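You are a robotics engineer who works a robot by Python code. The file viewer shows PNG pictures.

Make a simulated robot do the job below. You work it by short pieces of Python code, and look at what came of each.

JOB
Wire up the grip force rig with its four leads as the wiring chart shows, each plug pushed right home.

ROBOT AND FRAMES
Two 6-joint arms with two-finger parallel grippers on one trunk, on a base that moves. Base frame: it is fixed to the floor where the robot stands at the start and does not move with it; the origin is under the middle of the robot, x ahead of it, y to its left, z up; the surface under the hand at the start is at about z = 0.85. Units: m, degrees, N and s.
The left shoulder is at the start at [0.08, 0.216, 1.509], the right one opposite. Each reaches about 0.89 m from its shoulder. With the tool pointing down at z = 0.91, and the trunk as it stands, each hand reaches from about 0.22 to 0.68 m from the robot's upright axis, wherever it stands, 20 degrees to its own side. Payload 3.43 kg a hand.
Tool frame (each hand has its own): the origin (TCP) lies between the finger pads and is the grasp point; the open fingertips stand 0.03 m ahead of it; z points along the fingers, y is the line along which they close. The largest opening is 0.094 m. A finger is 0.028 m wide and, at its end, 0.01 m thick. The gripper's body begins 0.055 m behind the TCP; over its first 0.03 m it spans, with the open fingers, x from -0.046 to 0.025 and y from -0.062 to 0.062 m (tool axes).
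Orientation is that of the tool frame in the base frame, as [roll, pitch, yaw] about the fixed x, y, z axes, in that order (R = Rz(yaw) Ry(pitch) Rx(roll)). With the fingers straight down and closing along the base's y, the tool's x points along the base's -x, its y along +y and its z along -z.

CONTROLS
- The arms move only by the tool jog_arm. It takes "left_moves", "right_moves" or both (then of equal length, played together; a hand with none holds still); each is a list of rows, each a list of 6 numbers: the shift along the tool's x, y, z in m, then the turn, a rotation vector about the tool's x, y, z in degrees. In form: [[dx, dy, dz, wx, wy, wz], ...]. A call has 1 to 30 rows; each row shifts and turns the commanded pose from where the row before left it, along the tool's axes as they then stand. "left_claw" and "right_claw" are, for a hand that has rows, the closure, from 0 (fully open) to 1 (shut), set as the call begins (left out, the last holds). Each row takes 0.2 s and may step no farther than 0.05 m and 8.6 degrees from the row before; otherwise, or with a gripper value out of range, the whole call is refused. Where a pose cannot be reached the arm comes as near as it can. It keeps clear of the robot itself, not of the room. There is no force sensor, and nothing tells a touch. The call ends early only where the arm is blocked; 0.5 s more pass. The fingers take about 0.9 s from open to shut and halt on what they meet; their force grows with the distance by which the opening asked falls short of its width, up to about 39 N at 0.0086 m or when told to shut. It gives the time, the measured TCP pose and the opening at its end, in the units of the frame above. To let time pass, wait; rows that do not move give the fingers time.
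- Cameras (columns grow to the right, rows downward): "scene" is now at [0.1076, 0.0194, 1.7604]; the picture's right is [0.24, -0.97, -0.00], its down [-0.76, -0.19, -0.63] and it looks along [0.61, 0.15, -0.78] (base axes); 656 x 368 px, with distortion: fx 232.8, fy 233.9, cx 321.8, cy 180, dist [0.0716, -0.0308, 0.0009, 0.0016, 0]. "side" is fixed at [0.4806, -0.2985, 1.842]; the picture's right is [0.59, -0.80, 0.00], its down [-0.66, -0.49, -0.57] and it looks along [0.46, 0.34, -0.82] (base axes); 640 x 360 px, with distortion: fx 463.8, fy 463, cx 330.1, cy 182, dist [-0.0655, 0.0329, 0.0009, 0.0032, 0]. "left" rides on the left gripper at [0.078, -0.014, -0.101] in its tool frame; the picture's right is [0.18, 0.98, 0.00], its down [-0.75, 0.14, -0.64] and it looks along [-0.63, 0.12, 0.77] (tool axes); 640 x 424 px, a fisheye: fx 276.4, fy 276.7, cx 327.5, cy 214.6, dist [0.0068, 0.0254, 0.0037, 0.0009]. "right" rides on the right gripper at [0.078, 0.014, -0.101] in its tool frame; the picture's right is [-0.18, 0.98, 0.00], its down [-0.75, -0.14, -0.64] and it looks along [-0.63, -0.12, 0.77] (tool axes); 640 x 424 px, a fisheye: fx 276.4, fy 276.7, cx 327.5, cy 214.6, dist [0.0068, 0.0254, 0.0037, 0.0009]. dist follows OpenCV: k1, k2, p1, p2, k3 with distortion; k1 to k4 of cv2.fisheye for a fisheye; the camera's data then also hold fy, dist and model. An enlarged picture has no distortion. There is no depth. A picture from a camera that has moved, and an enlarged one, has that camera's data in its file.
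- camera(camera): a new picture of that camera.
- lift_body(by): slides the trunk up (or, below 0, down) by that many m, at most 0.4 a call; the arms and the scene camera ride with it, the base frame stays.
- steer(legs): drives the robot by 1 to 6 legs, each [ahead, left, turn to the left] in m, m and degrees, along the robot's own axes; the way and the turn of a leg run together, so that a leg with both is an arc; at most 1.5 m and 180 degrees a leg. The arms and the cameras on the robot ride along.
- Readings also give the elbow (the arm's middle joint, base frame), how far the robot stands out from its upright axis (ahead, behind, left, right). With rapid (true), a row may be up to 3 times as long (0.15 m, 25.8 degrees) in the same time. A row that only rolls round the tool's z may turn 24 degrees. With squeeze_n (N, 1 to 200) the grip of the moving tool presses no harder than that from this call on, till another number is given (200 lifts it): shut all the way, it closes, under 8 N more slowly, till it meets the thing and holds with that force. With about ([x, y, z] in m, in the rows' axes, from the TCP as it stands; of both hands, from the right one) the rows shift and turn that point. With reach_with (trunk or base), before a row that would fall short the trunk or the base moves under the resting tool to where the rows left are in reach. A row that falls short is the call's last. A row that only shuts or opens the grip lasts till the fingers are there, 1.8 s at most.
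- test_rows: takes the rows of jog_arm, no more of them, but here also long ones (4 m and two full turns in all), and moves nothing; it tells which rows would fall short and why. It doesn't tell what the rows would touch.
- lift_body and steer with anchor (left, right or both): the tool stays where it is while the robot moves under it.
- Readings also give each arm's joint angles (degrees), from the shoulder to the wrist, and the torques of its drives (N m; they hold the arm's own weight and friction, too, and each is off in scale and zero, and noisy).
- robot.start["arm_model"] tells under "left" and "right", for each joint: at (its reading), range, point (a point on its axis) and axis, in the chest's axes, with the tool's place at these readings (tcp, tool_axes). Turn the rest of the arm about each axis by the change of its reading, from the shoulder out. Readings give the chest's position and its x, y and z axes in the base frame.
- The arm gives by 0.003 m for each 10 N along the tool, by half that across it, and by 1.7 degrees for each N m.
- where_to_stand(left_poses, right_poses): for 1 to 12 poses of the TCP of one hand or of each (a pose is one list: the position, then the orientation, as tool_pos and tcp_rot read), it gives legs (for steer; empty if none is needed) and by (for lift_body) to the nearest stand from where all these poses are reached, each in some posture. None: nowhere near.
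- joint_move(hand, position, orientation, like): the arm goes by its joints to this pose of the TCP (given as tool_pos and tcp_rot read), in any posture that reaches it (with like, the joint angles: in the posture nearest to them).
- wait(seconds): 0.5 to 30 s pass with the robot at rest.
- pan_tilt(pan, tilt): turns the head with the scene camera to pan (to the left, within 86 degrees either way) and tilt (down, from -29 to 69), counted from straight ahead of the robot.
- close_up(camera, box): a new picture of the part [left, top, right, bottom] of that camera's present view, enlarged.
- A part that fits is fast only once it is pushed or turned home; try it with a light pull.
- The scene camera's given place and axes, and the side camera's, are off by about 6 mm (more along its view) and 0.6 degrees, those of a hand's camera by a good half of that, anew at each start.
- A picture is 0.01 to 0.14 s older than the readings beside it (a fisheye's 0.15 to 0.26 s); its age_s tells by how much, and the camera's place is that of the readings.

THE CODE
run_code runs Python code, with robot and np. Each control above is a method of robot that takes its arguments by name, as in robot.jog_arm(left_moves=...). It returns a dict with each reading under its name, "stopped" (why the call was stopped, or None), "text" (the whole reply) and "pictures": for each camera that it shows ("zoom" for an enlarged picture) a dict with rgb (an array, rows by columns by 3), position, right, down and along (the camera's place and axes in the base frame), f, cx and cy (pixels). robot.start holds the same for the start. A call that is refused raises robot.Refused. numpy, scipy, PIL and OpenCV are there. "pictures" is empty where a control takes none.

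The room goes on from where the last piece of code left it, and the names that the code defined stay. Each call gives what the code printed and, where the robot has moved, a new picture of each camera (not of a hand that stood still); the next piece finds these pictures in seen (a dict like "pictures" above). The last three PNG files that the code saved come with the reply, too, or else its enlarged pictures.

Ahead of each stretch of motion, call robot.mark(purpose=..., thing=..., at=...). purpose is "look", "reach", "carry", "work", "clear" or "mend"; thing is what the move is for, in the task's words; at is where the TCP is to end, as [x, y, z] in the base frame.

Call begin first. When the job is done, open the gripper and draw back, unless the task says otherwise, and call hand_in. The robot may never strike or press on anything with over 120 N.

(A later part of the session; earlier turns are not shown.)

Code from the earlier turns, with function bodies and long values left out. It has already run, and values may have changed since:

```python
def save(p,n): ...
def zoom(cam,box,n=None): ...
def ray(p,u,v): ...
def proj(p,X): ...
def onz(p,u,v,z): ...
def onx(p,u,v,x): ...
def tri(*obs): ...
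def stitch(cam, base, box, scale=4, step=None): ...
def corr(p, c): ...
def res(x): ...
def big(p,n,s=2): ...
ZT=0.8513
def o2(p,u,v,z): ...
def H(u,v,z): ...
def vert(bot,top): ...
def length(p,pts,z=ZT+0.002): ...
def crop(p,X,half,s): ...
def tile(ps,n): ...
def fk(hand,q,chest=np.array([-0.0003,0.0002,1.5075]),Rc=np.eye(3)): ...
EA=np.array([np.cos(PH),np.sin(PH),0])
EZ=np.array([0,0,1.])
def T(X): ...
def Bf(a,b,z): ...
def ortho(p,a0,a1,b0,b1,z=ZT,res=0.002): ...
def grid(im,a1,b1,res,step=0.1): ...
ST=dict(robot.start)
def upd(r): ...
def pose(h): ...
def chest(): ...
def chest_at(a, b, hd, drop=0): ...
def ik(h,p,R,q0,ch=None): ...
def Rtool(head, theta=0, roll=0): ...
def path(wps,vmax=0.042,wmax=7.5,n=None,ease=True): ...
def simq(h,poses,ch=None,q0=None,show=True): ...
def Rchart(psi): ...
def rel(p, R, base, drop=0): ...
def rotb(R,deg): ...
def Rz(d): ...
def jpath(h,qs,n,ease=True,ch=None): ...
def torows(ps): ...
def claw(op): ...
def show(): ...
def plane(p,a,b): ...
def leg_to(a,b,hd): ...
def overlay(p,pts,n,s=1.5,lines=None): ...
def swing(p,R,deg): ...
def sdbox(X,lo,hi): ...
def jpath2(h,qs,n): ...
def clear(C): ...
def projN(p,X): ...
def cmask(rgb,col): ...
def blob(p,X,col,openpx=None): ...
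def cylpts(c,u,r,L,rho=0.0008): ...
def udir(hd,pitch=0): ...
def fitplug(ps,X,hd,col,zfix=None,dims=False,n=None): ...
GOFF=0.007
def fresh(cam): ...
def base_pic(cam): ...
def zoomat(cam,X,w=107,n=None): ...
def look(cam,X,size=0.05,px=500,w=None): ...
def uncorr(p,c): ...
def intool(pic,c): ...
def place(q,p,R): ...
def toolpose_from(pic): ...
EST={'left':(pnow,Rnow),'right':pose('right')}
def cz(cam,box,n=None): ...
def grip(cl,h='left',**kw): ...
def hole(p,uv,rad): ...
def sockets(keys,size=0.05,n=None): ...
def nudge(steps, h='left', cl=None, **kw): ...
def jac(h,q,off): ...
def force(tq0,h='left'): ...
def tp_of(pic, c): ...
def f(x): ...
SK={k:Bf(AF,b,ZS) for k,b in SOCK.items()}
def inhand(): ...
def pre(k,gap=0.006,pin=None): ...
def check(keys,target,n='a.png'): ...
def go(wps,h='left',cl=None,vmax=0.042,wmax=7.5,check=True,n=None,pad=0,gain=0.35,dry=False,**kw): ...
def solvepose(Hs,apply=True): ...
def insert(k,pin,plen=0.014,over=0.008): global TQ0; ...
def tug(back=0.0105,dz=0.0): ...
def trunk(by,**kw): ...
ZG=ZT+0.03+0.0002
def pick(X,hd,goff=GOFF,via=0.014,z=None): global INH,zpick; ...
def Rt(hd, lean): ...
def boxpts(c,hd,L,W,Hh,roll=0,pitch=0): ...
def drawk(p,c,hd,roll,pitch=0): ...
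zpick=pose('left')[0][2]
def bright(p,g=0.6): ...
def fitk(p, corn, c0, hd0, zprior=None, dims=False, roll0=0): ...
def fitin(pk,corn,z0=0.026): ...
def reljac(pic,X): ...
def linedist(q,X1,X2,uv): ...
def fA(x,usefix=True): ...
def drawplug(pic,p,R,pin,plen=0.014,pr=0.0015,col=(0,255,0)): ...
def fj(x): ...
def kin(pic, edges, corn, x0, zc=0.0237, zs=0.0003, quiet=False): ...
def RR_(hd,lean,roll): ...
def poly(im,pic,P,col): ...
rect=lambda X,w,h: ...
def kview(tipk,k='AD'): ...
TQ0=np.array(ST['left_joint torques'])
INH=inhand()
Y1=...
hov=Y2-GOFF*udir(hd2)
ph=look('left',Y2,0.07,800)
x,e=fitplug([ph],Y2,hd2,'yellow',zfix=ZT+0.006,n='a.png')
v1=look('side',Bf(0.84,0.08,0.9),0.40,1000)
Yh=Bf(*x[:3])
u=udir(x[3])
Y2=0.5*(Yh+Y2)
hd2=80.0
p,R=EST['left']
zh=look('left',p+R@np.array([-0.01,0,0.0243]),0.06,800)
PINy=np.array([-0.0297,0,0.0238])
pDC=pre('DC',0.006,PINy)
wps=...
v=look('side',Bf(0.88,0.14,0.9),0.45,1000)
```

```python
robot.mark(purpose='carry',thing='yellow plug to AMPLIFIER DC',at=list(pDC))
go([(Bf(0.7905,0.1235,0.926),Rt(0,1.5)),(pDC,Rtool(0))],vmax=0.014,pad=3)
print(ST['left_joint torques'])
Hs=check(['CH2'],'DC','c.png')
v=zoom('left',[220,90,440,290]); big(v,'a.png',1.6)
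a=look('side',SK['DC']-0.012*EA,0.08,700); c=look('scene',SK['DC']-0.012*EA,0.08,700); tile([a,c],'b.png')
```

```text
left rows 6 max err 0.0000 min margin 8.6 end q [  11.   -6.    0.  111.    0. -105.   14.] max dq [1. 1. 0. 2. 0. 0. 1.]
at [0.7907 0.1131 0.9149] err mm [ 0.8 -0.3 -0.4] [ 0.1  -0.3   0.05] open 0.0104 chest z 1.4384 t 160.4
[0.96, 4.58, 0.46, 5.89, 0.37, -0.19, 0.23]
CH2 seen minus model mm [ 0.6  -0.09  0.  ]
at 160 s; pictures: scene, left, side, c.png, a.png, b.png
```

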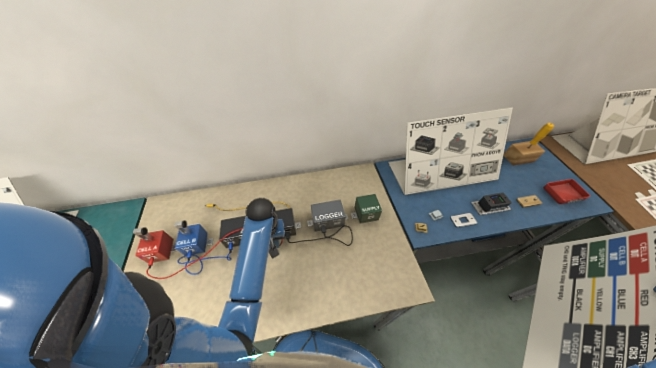

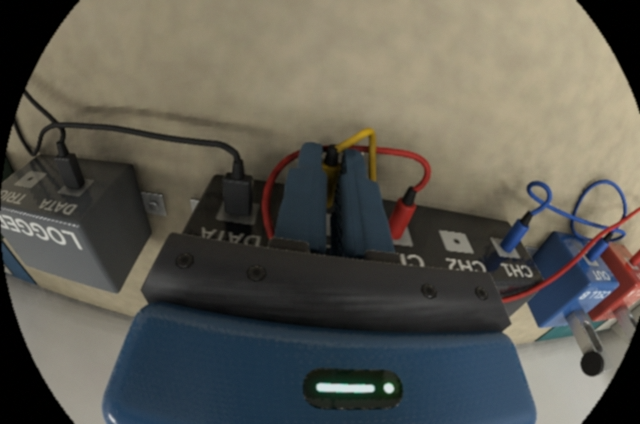

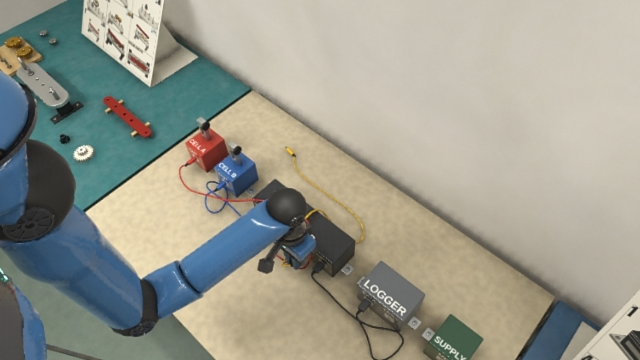

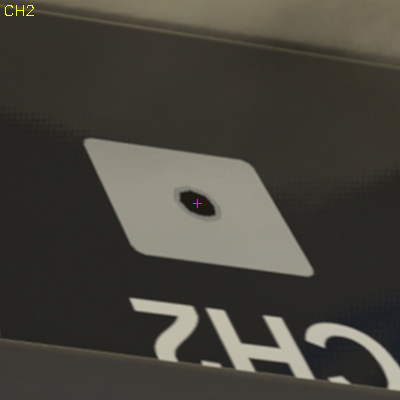

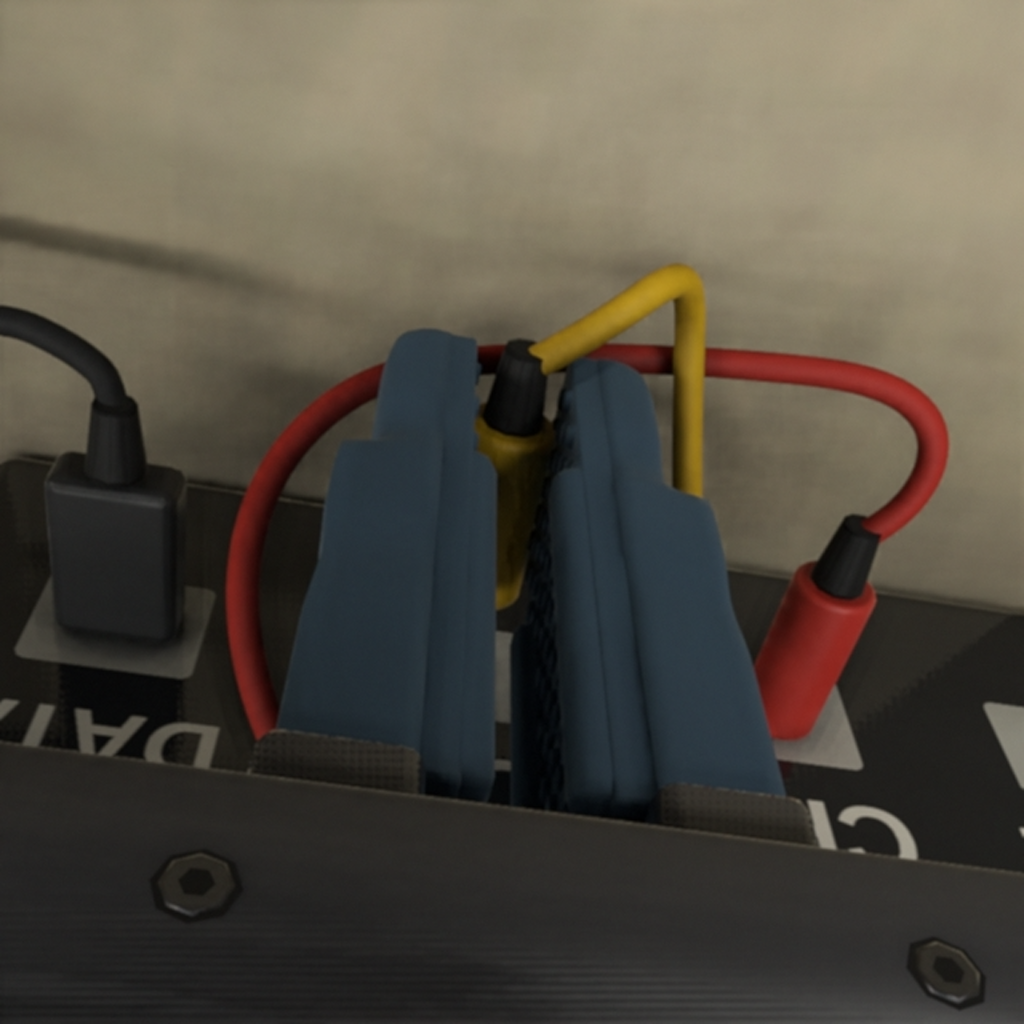

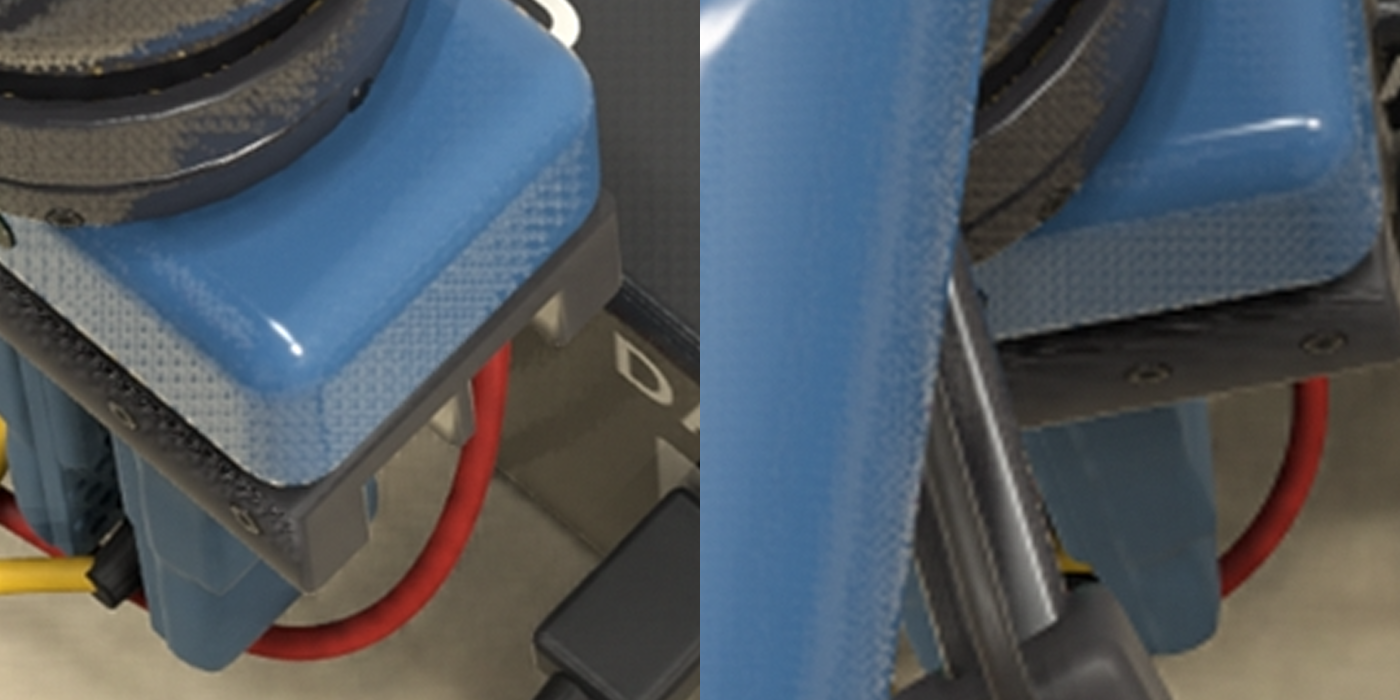

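```python
Hs=check(['CH2','TRIG'],'DC','c.png'); solvepose(Hs)
p,R=EST['left']; print('tip to hole',T(SK['DC']-(p+R@PINy))*1000)
zh=look('left',p+R@np.array([-0.018,0,0.0243]),0.06,900); g=drawplug(zh,p,R,PINy,0.0095,0.00275); im=g['rgb']
poly(im,zh,rect(SK['DC'],0.012,0.01),(0,255,255)); poly(im,zh,rect(SK['AD'],0.012,0.01),(0,255,255)); save(dict(rgb=im),'a.png')
z2=look('left',SK['AD'],0.04,700); im=z2['rgb'].copy(); poly(im,z2,rect(SK['AD'],0.012,0.01),(0,255,255)); save(dict(rgb=im),'b.png')
```

```text
CH2 seen minus model mm [ 0.6  -0.09  0.  ]
TRIG seen minus model mm [ 1.41 -0.88  0.  ]
pose corr mm [-0.65  0.14 -0.15] [ 0.05  0.01 -0.06] res [ 0.1  0.  -0.  -0.3]
tip to hole [ 6.3234 -0.0552  0.2371]
at 160 s; pictures: c.png, a.png, b.png
```

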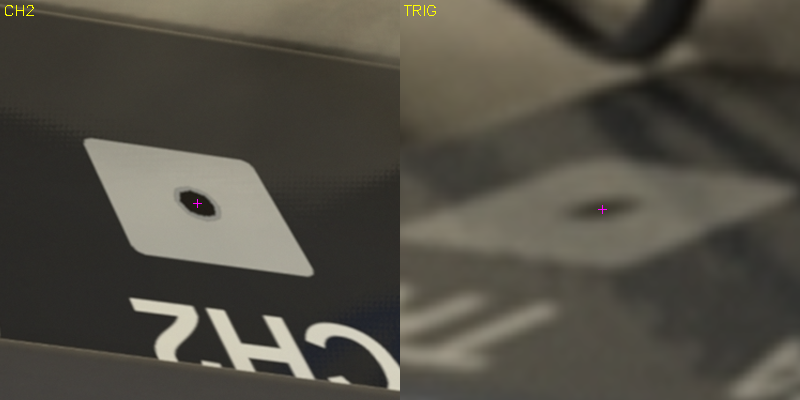

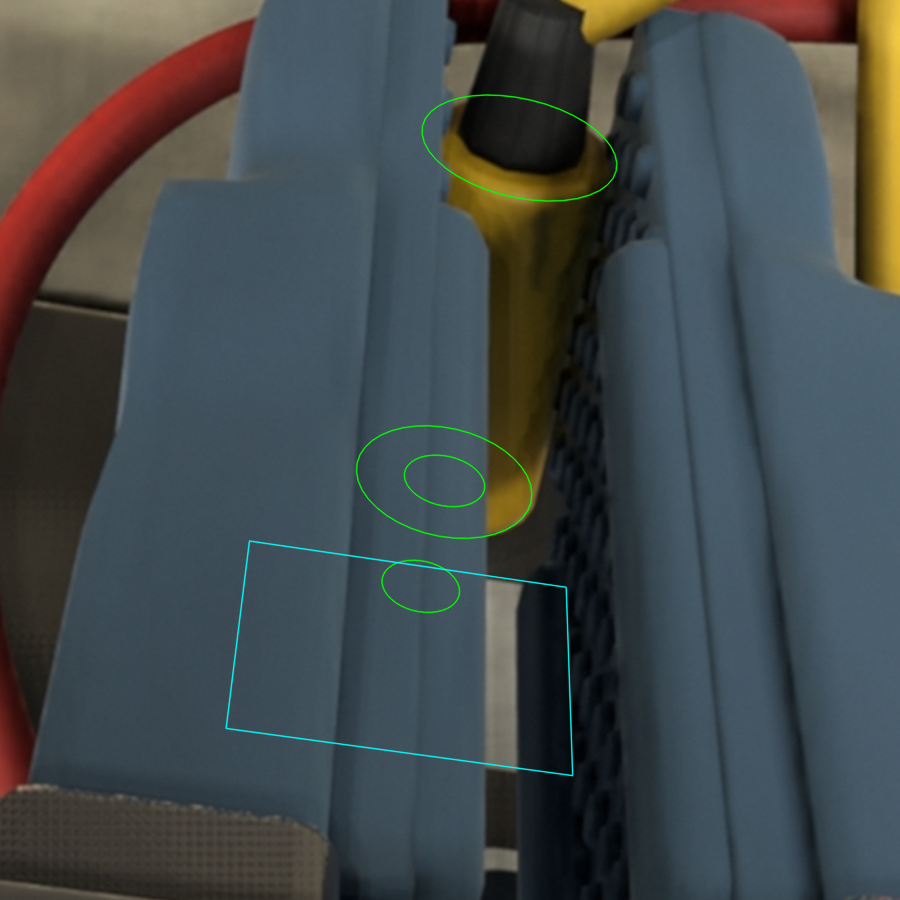

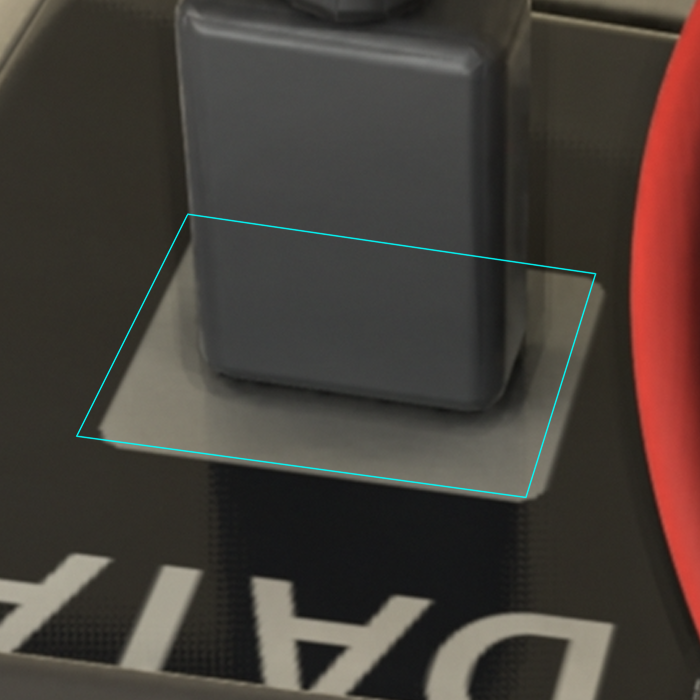

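```python
robot.mark(purpose='work',thing='yellow plug into AMPLIFIER DC',at=list(pre('DC',-0.0095,PINy)))
insert('DC',PINy+np.array([0,-0.0005,0]),plen=0.0095,over=0.0085)
upd(robot.wait(seconds=0.5))
old=INH; INH=inhand(); tile([old,INH],'a.png')
```

```text
tip to hole mm [6.32 0.44 0.24]
at [0.8068 0.1136 0.9142] err mm [-7.1 -0.3 -1.1] [0.32 0.89 0.09] open 0.0104 tq [2.84, 11.65, 0.36, 7.56, -0.93, 3.63, 0.17] t 162.0
force (array([17.8,  1.7, -5. ]), array([-0.09, -0.42,  0.21, -0.02,  0.02, -0.09]))
body front to face mm (reading) -1.0
at 163 s; pictures: scene, left, side, a.png
```

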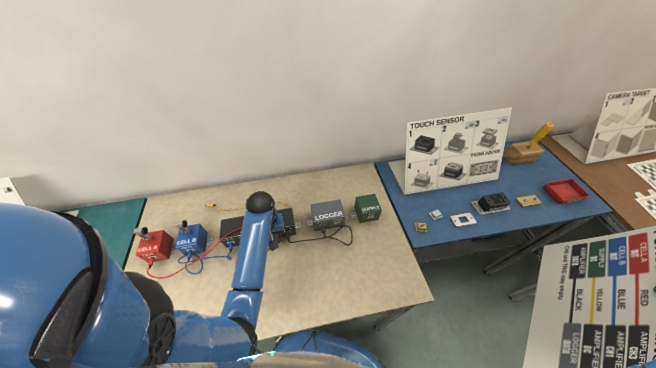

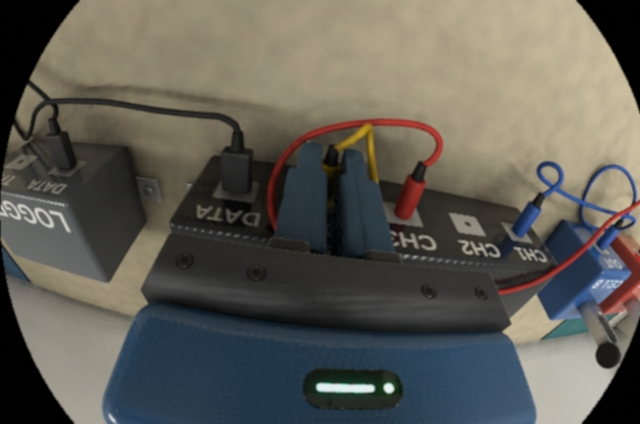

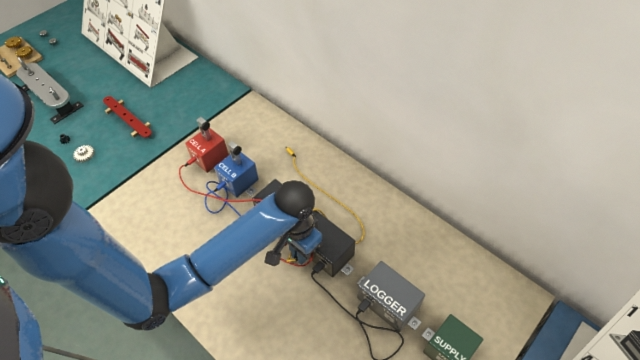

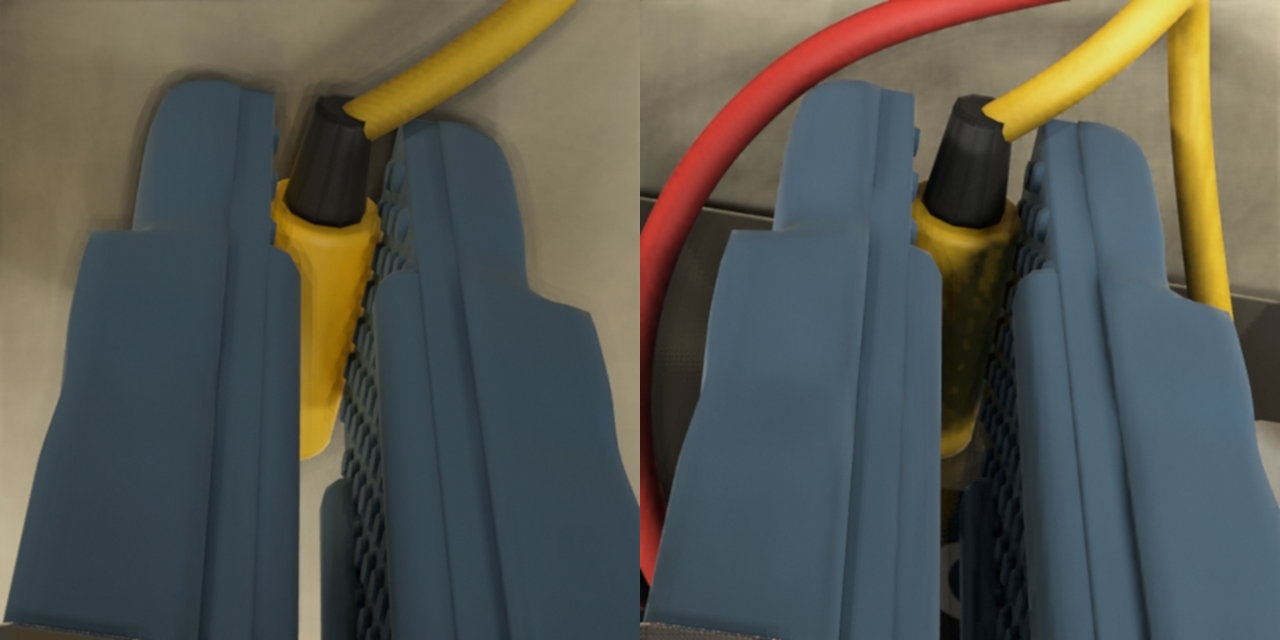

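```python
tug(0.011); F=force(TQ0)[0]
a=look('side',Y1,0.06,600); x,e=fitplug([a],Y1,80,'yellow',zfix=ZT+0.006); print(x,e); Y1=Bf(*x[:3]); hd1=x[3]
p,R=EST['left']; moved=0.8068-T(pose('left')[0])[0]; print(moved)
hov=Y1-GOFF*udir(hd1); hov[2]=ZG+0.04
wps=[(Bf(0.802,0.114,0.955),Rt(0,4)),(Bf(0.825,0.122,1.0),Rt(6,9)),(Bf(0.93,0.22,1.015),Rt(44,6)),(Bf(1.014,0.342,0.975),Rt(76,1)),(hov,Rtool(hd1))]
ps_=go(wps,dry=True)
if moved<0.002:
    robot.mark(purpose='clear',thing='yellow plug in AMPLIFIER DC',at=list(p))
    grip(claw(0.024))
    robot.mark(purpose='reach',thing='second yellow plug',at=list(hov))
    go(wps,pad=3)
    ph=look('left',Y1,0.07,800); x,e=fitplug([ph],Y1,hd1,'yellow',zfix=ZT+0.006,n='a.png'); print(x,e,T(Y1))
    v1=look('side',Bf(0.86,0.08,0.9),0.45,1000); save(v1,'b.png'); v2=look('scene',Bf(0.86,0.08,0.9),0.45,1000); save(v2,'c.png')
```

```text
at [0.8064 0.1136 0.9138] err mm [ 3.5 -0.3 -1.5] [ 0.22 -0.1   0.3 ] open 0.0104 tq [-0.5, 3.72, 0.38, 5.46, 1.11, -1.07, 0.21] t 163.2
force (array([-4.6, -2.5,  1.8]), array([-0.27,  0.63, -0.32, -0.03, -0.03,  0.03])) moved back mm 0.4
[ 1.0246  0.3672  0.8573 80.2226  0.0059  0.026 ] 2.2573589494357273
0.00044412187586484464
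left rows 15 max err 0.0000 min margin 1.0 end q [ 42.  36.   0.  53.   0. -89.  63.] max dq [3. 4. 0. 9. 1. 6. 5.]
open 0.0242 at [0.8037 0.1122 0.9157] t 164.3
left rows 15 max err 0.0000 min margin 1.2 end q [ 42.  37.   0.  51.   0. -89.  63.] max dq [3. 4. 0. 9. 1. 6. 5.]
at [1.0229 0.3599 0.9217] err mm [-0.5 -0.4  0.2] [0.07 0.39 0.03] open 0.0243 chest z 1.4368 t 167.9
[ 1.0251  0.3669  0.8573 80.4414  0.0059  0.026 ] 1.8047701649634997 [1.0246 0.3672 0.8573]
at 168 s; pictures: scene, left, side, a.png, b.png, c.png
```

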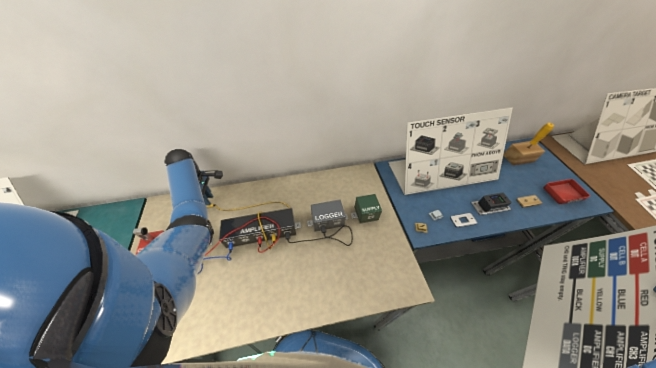

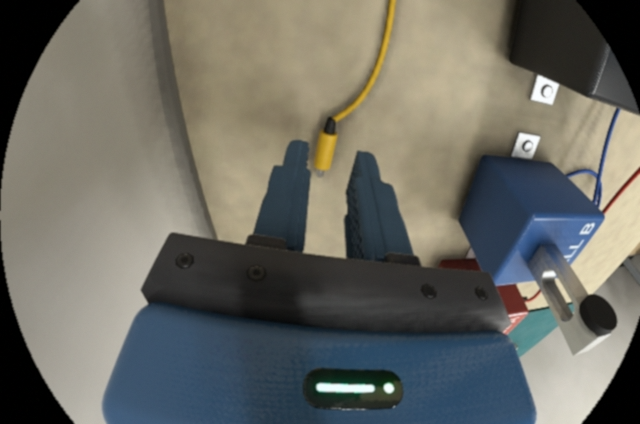

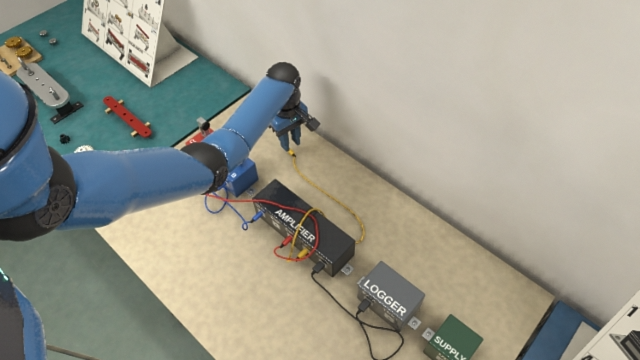

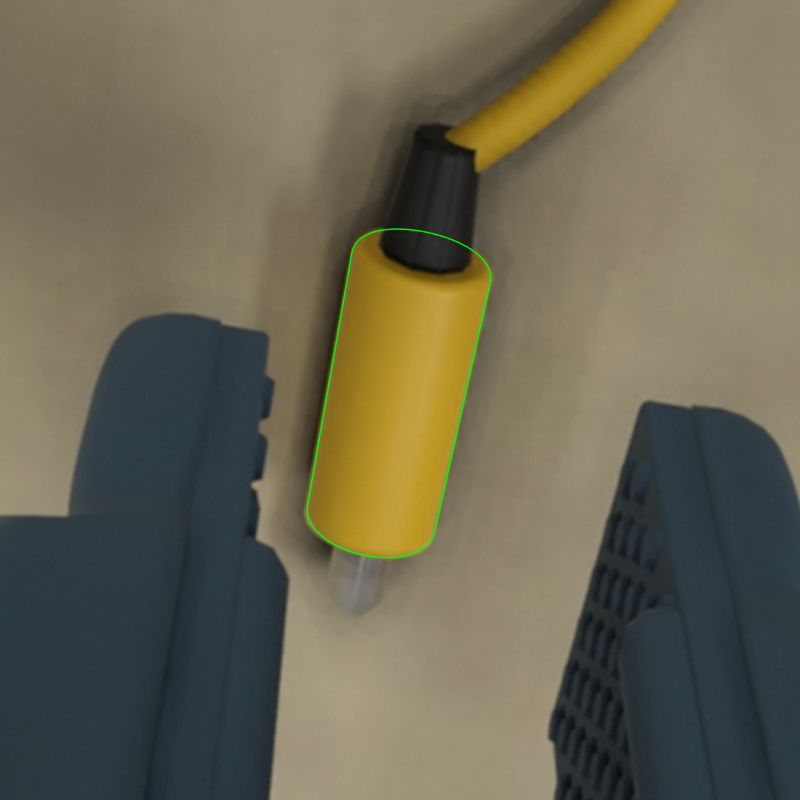

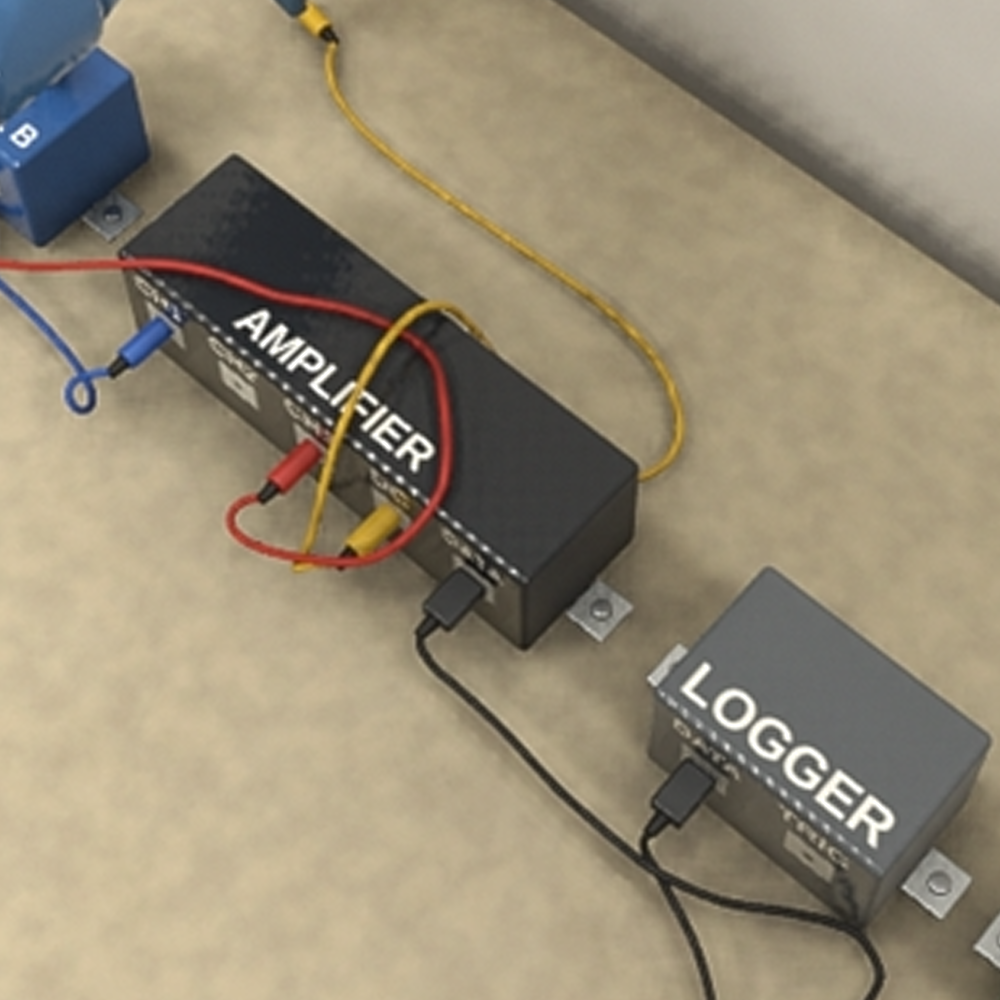

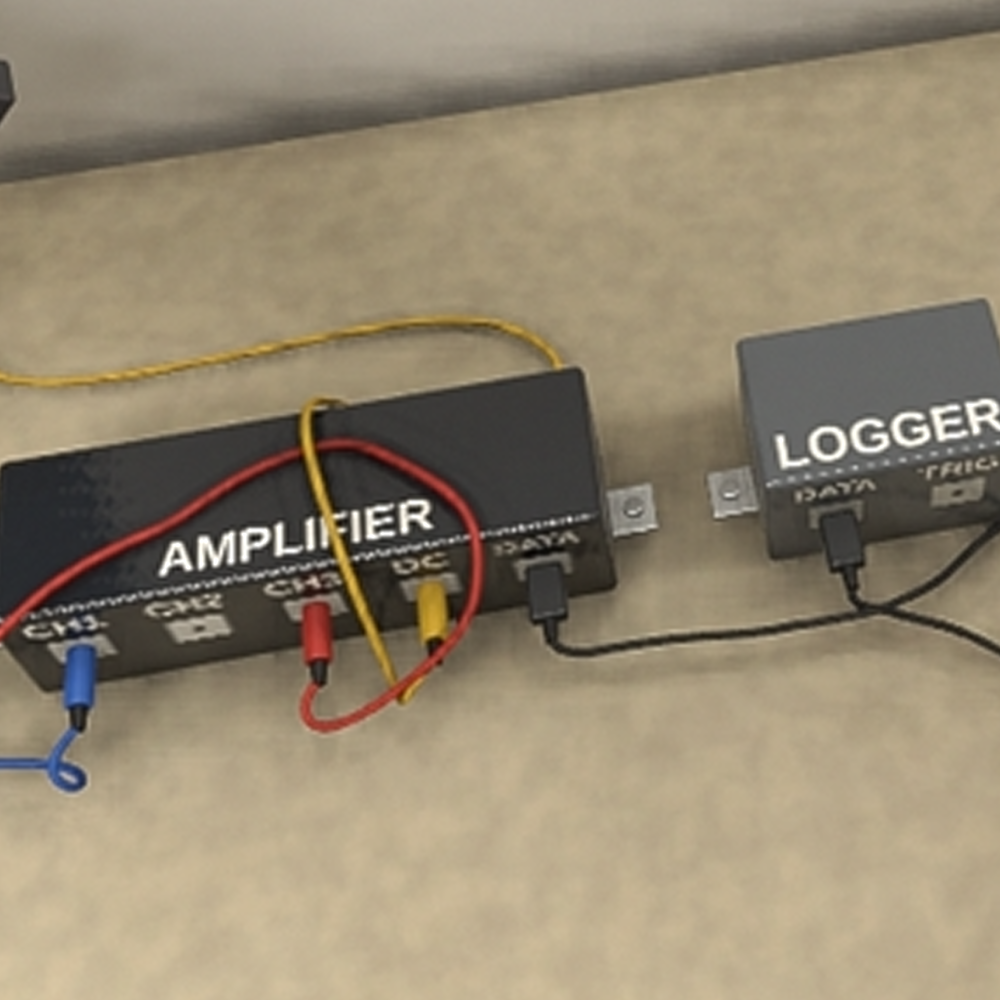

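```python
Y1=0.5*(Y1+Bf(*x[:3])); hd1=80.3
robot.mark(purpose='reach',thing='second yellow plug',at=list(Y1-GOFF*udir(hd1)+0.0243*EZ))
pick(Y1,hd1)
p,R=EST['left']; print(T(p))
zh=look('left',p+R@np.array([-0.01,0,0.0243]),0.06,800); PINy=np.array([-0.0297,0,0.5*(0.0238+zpick-ZT-0.006)]); print(PINy)
save(drawplug(zh,p,R,PINy,0.0095,0.00275),'b.png')
pS=pre('SUP',0.006,PINy)
wps=[(Bf(1.021,0.357,0.93),Rtool(80)),(Bf(0.99,0.30,1.02),Rt(70,4)),(Bf(0.90,0.16,1.05),Rt(45,15)),(Bf(0.825,0.0,1.045),RR_(15,16,-5)),(Bf(0.785,-0.14,1.025),RR_(0,10,-8))]
ps_=go(wps,vmax=0.04,dry=True)
```

```text
left rows 6 max err 0.0000 min margin 26.3 end q [ 42.  40.   0.  39.   0. -79.  63.] max dq [0. 1. 0. 3. 0. 2. 0.]
at [1.0233 0.3598 0.8809] err mm [-0.4 -0.3 -0.6] [ 0.07  0.39 -0.05] open 0.0243 chest z 1.4368 t 169.7
tq [1.09, 15.09, 0.32, 5.9, 0.24, -0.12, 0.23]
open 0.0101 at [1.023  0.3598 0.8807] t 170.5
zpick 0.880995
[1.0235 0.36   0.8813]
[-0.0297  0.      0.0237]
left rows 19 max err 0.0000 min margin 1.4 end q [ -24.   12.    0.  109.   -2. -109.   47.] max dq [ 6.  4.  0. 12.  1.  8.  3.]
at 171 s; pictures: scene, left, side, a.png, b.png
```

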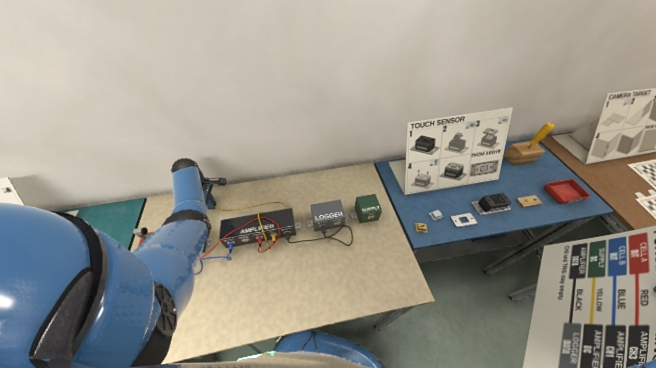

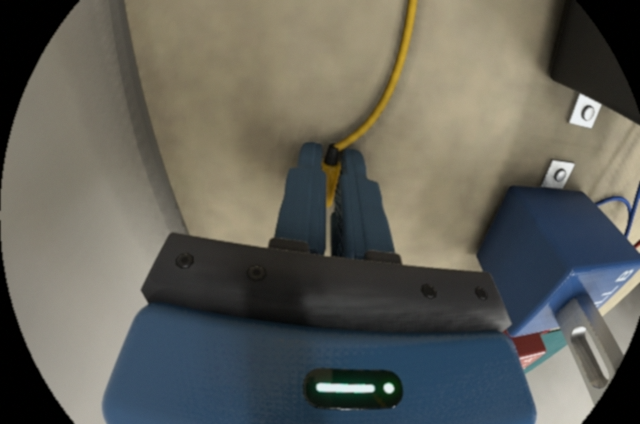

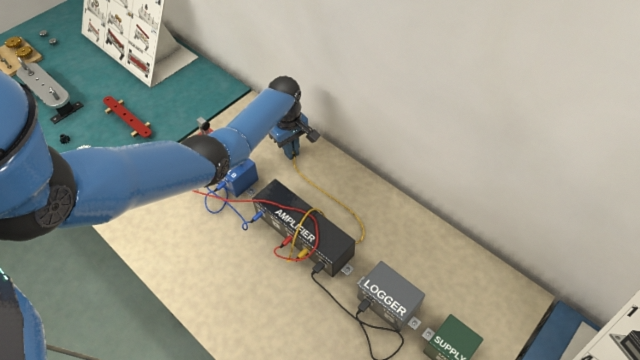

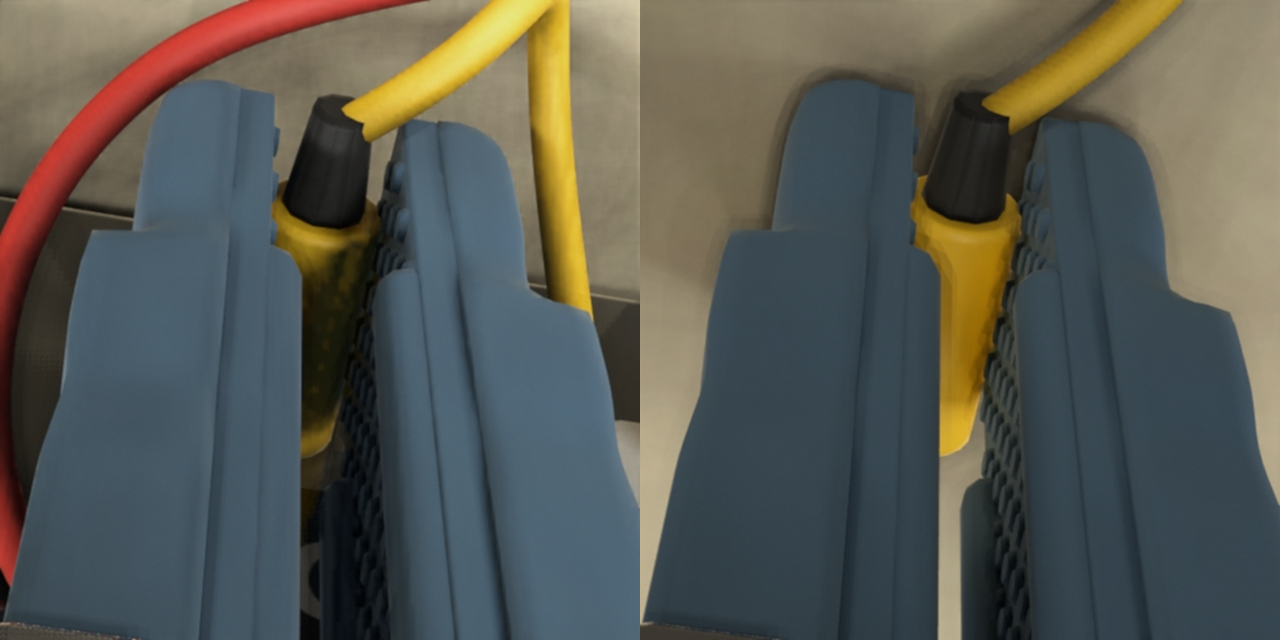

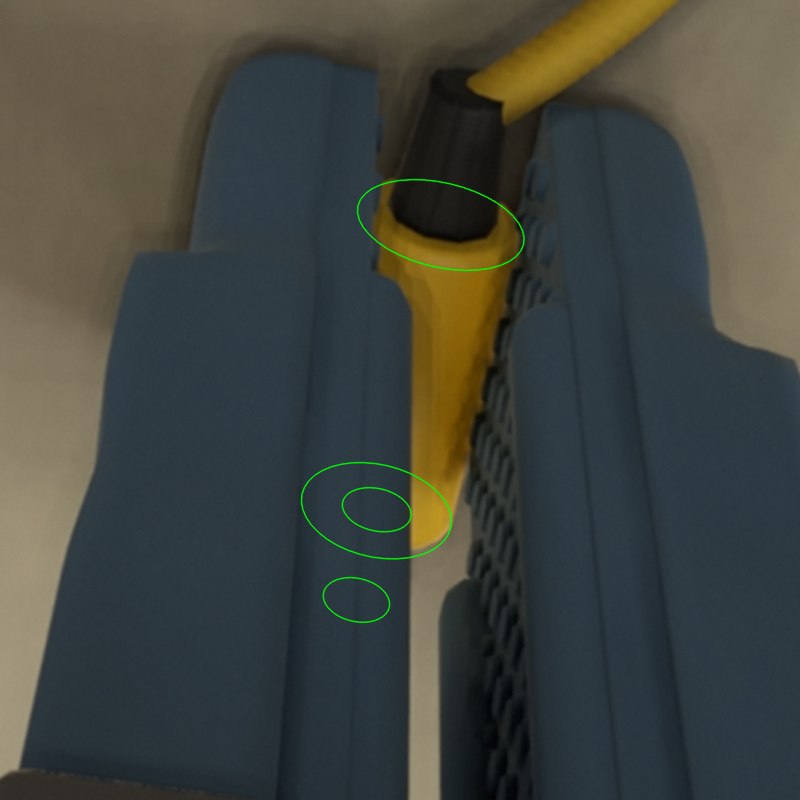

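```python
PINy=np.array([-0.0294,0,0.0239]); pS=pre('SUP',0.006,PINy)
robot.mark(purpose='carry',thing='yellow plug to SUPPLY DC',at=list(pS))
go(wps,vmax=0.04)
print(ST['left_joint torques'])
v=zoom('left',[300,40,640,380]); big(v,'a.png',1.6)
v=look('side',Bf(0.88,0.02,0.92),0.45,1000); save(v,'b.png'); v=look('scene',Bf(0.88,0.02,0.92),0.45,1000); save(v,'c.png')
```

```text
left rows 19 max err 0.0000 min margin 1.4 end q [ -24.   12.    0.  109.   -2. -109.   47.] max dq [ 6.  4.  0. 12.  1.  8.  3.]
at [ 0.786  -0.142   1.0231] err mm [ 1.  -2.  -1.9] [-0.1  -0.    0.13] open 0.0101 chest z 1.4368 t 174.9
[1.11, 8.53, 0.74, 5.54, 0.3, 0.24, 0.21]
at 175 s; pictures: scene, left, side, a.png, b.png, c.png
```

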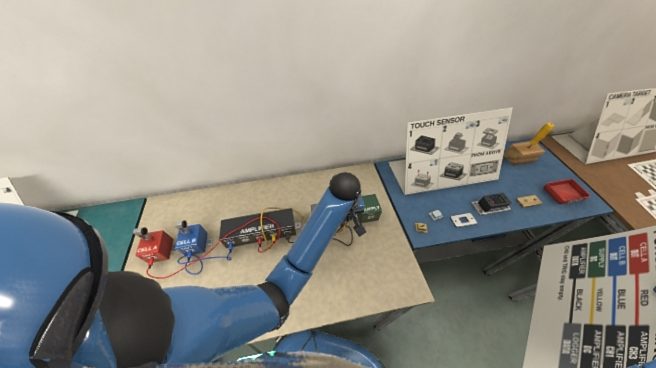

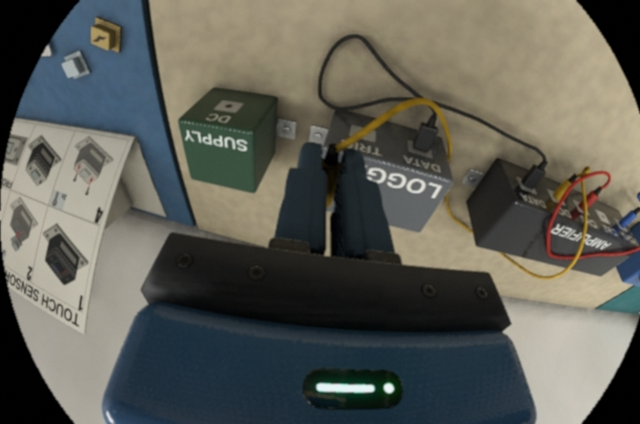

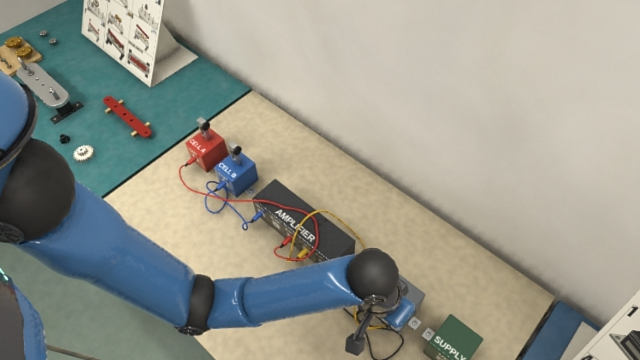

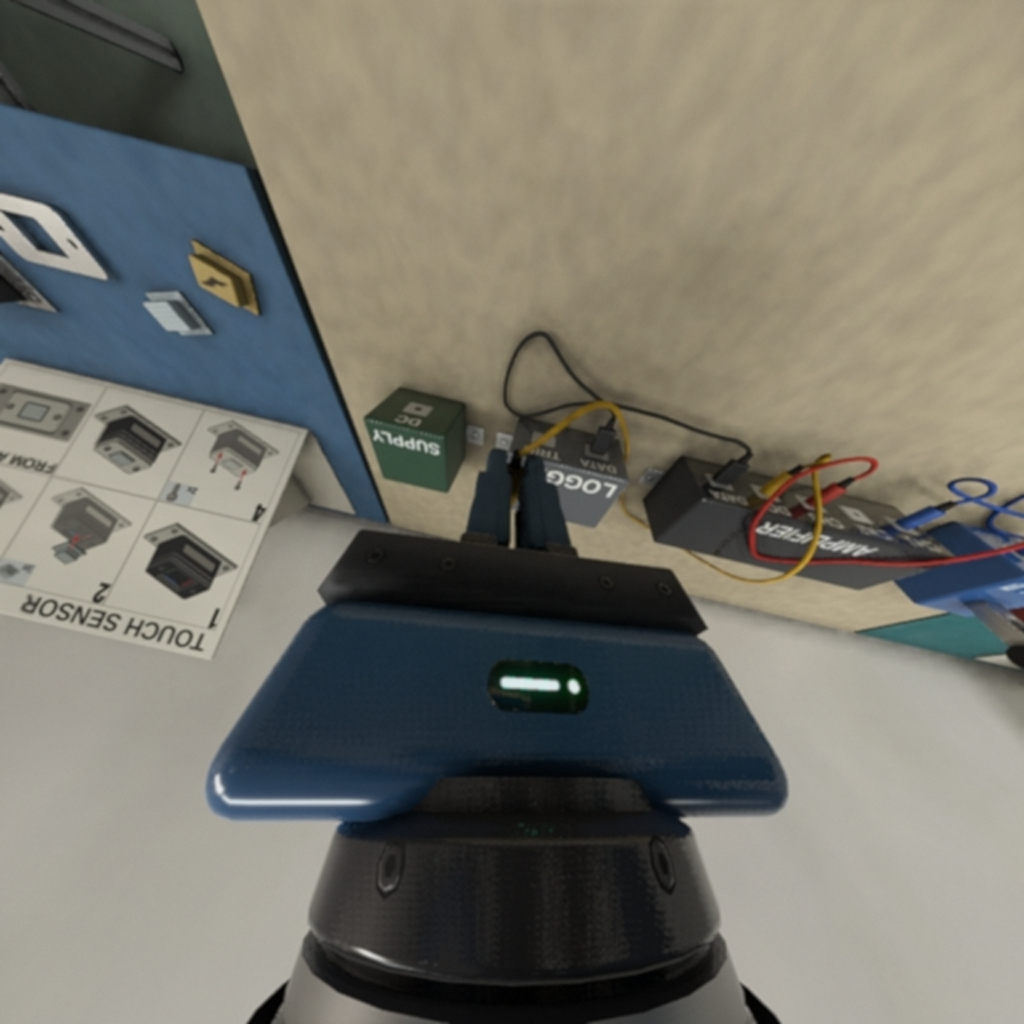

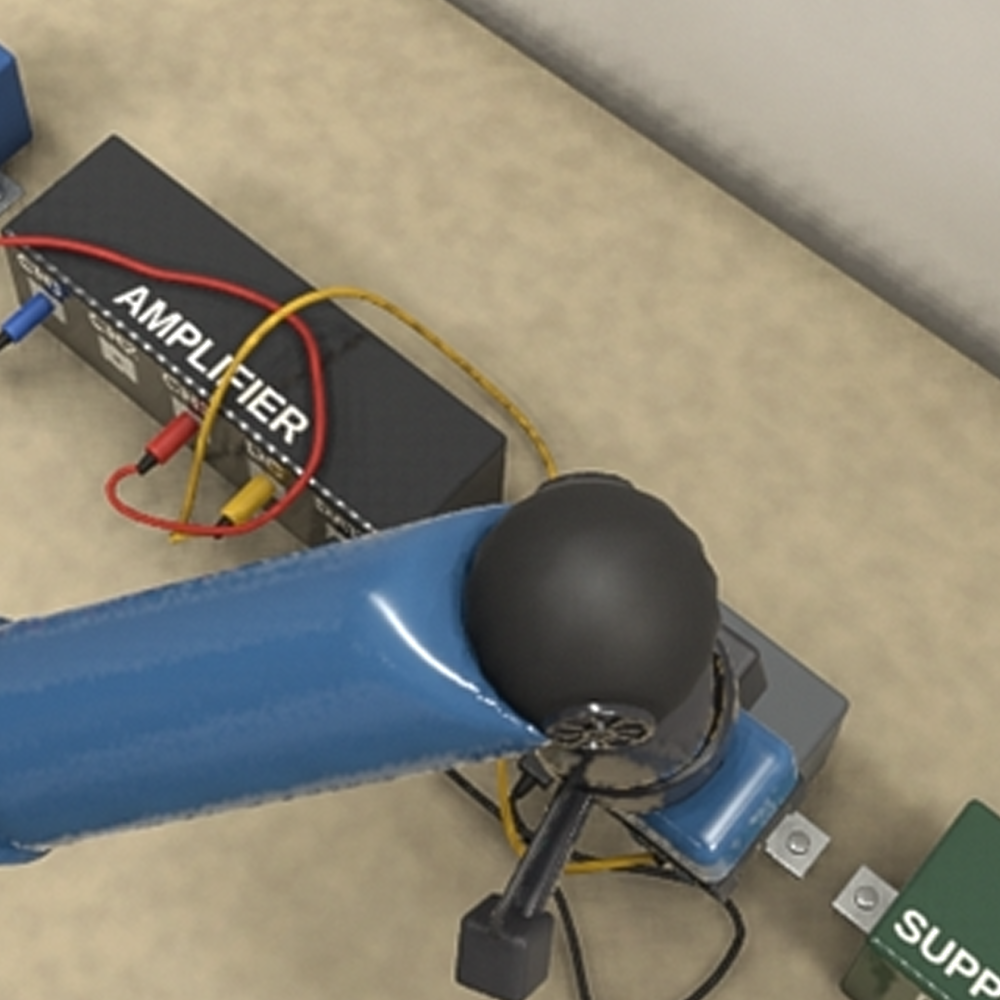

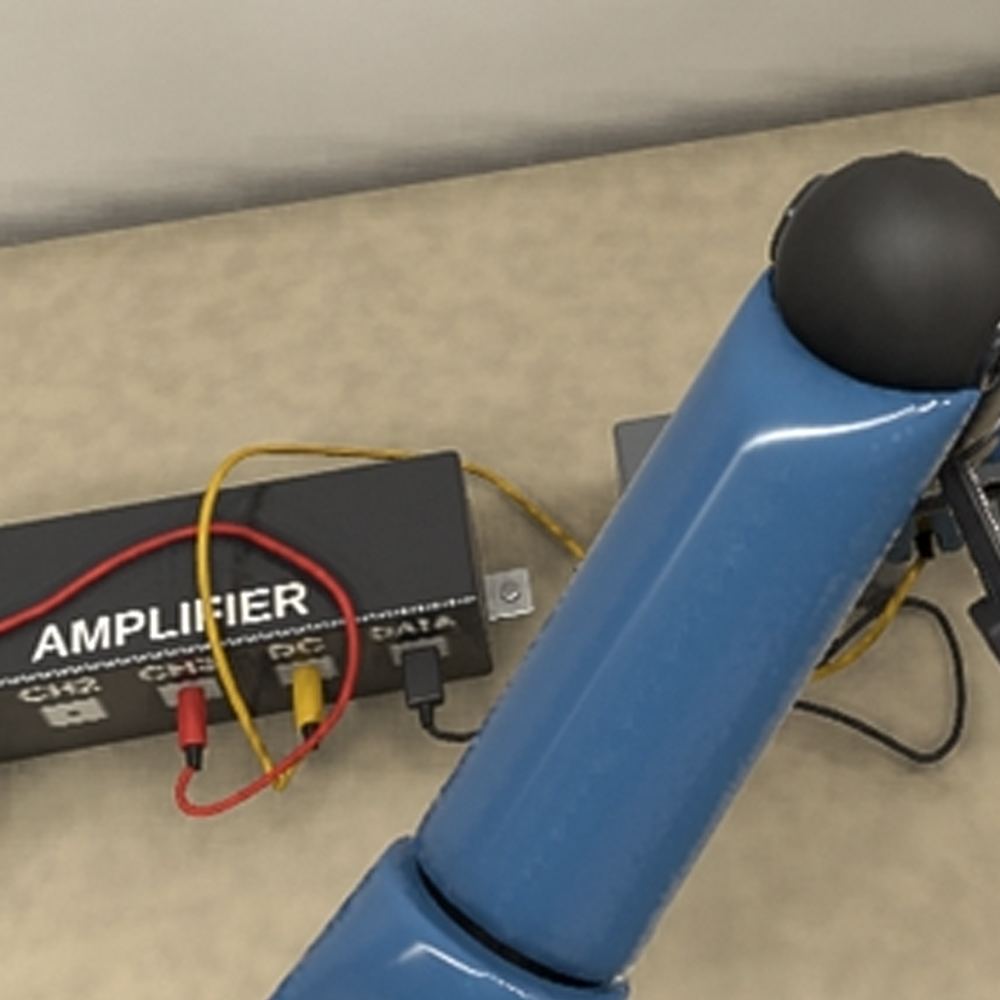

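```python
upd(robot.wait(seconds=0.5))
Hs=check(['SUP','TRIG','CH2'],'SUP','a.png')
pc=look('scene',SK['SUP'],0.05,500); pt=look('side',SK['SUP'],0.05,500); tile([pc,pt],'b.png')
```

```text
TRIG not seen
SUP seen minus model mm [ 1.31 -0.54  0.  ]
CH2 seen minus model mm [0.91 4.71 0.  ]
at 175 s; pictures: scene, side, a.png, b.png
```

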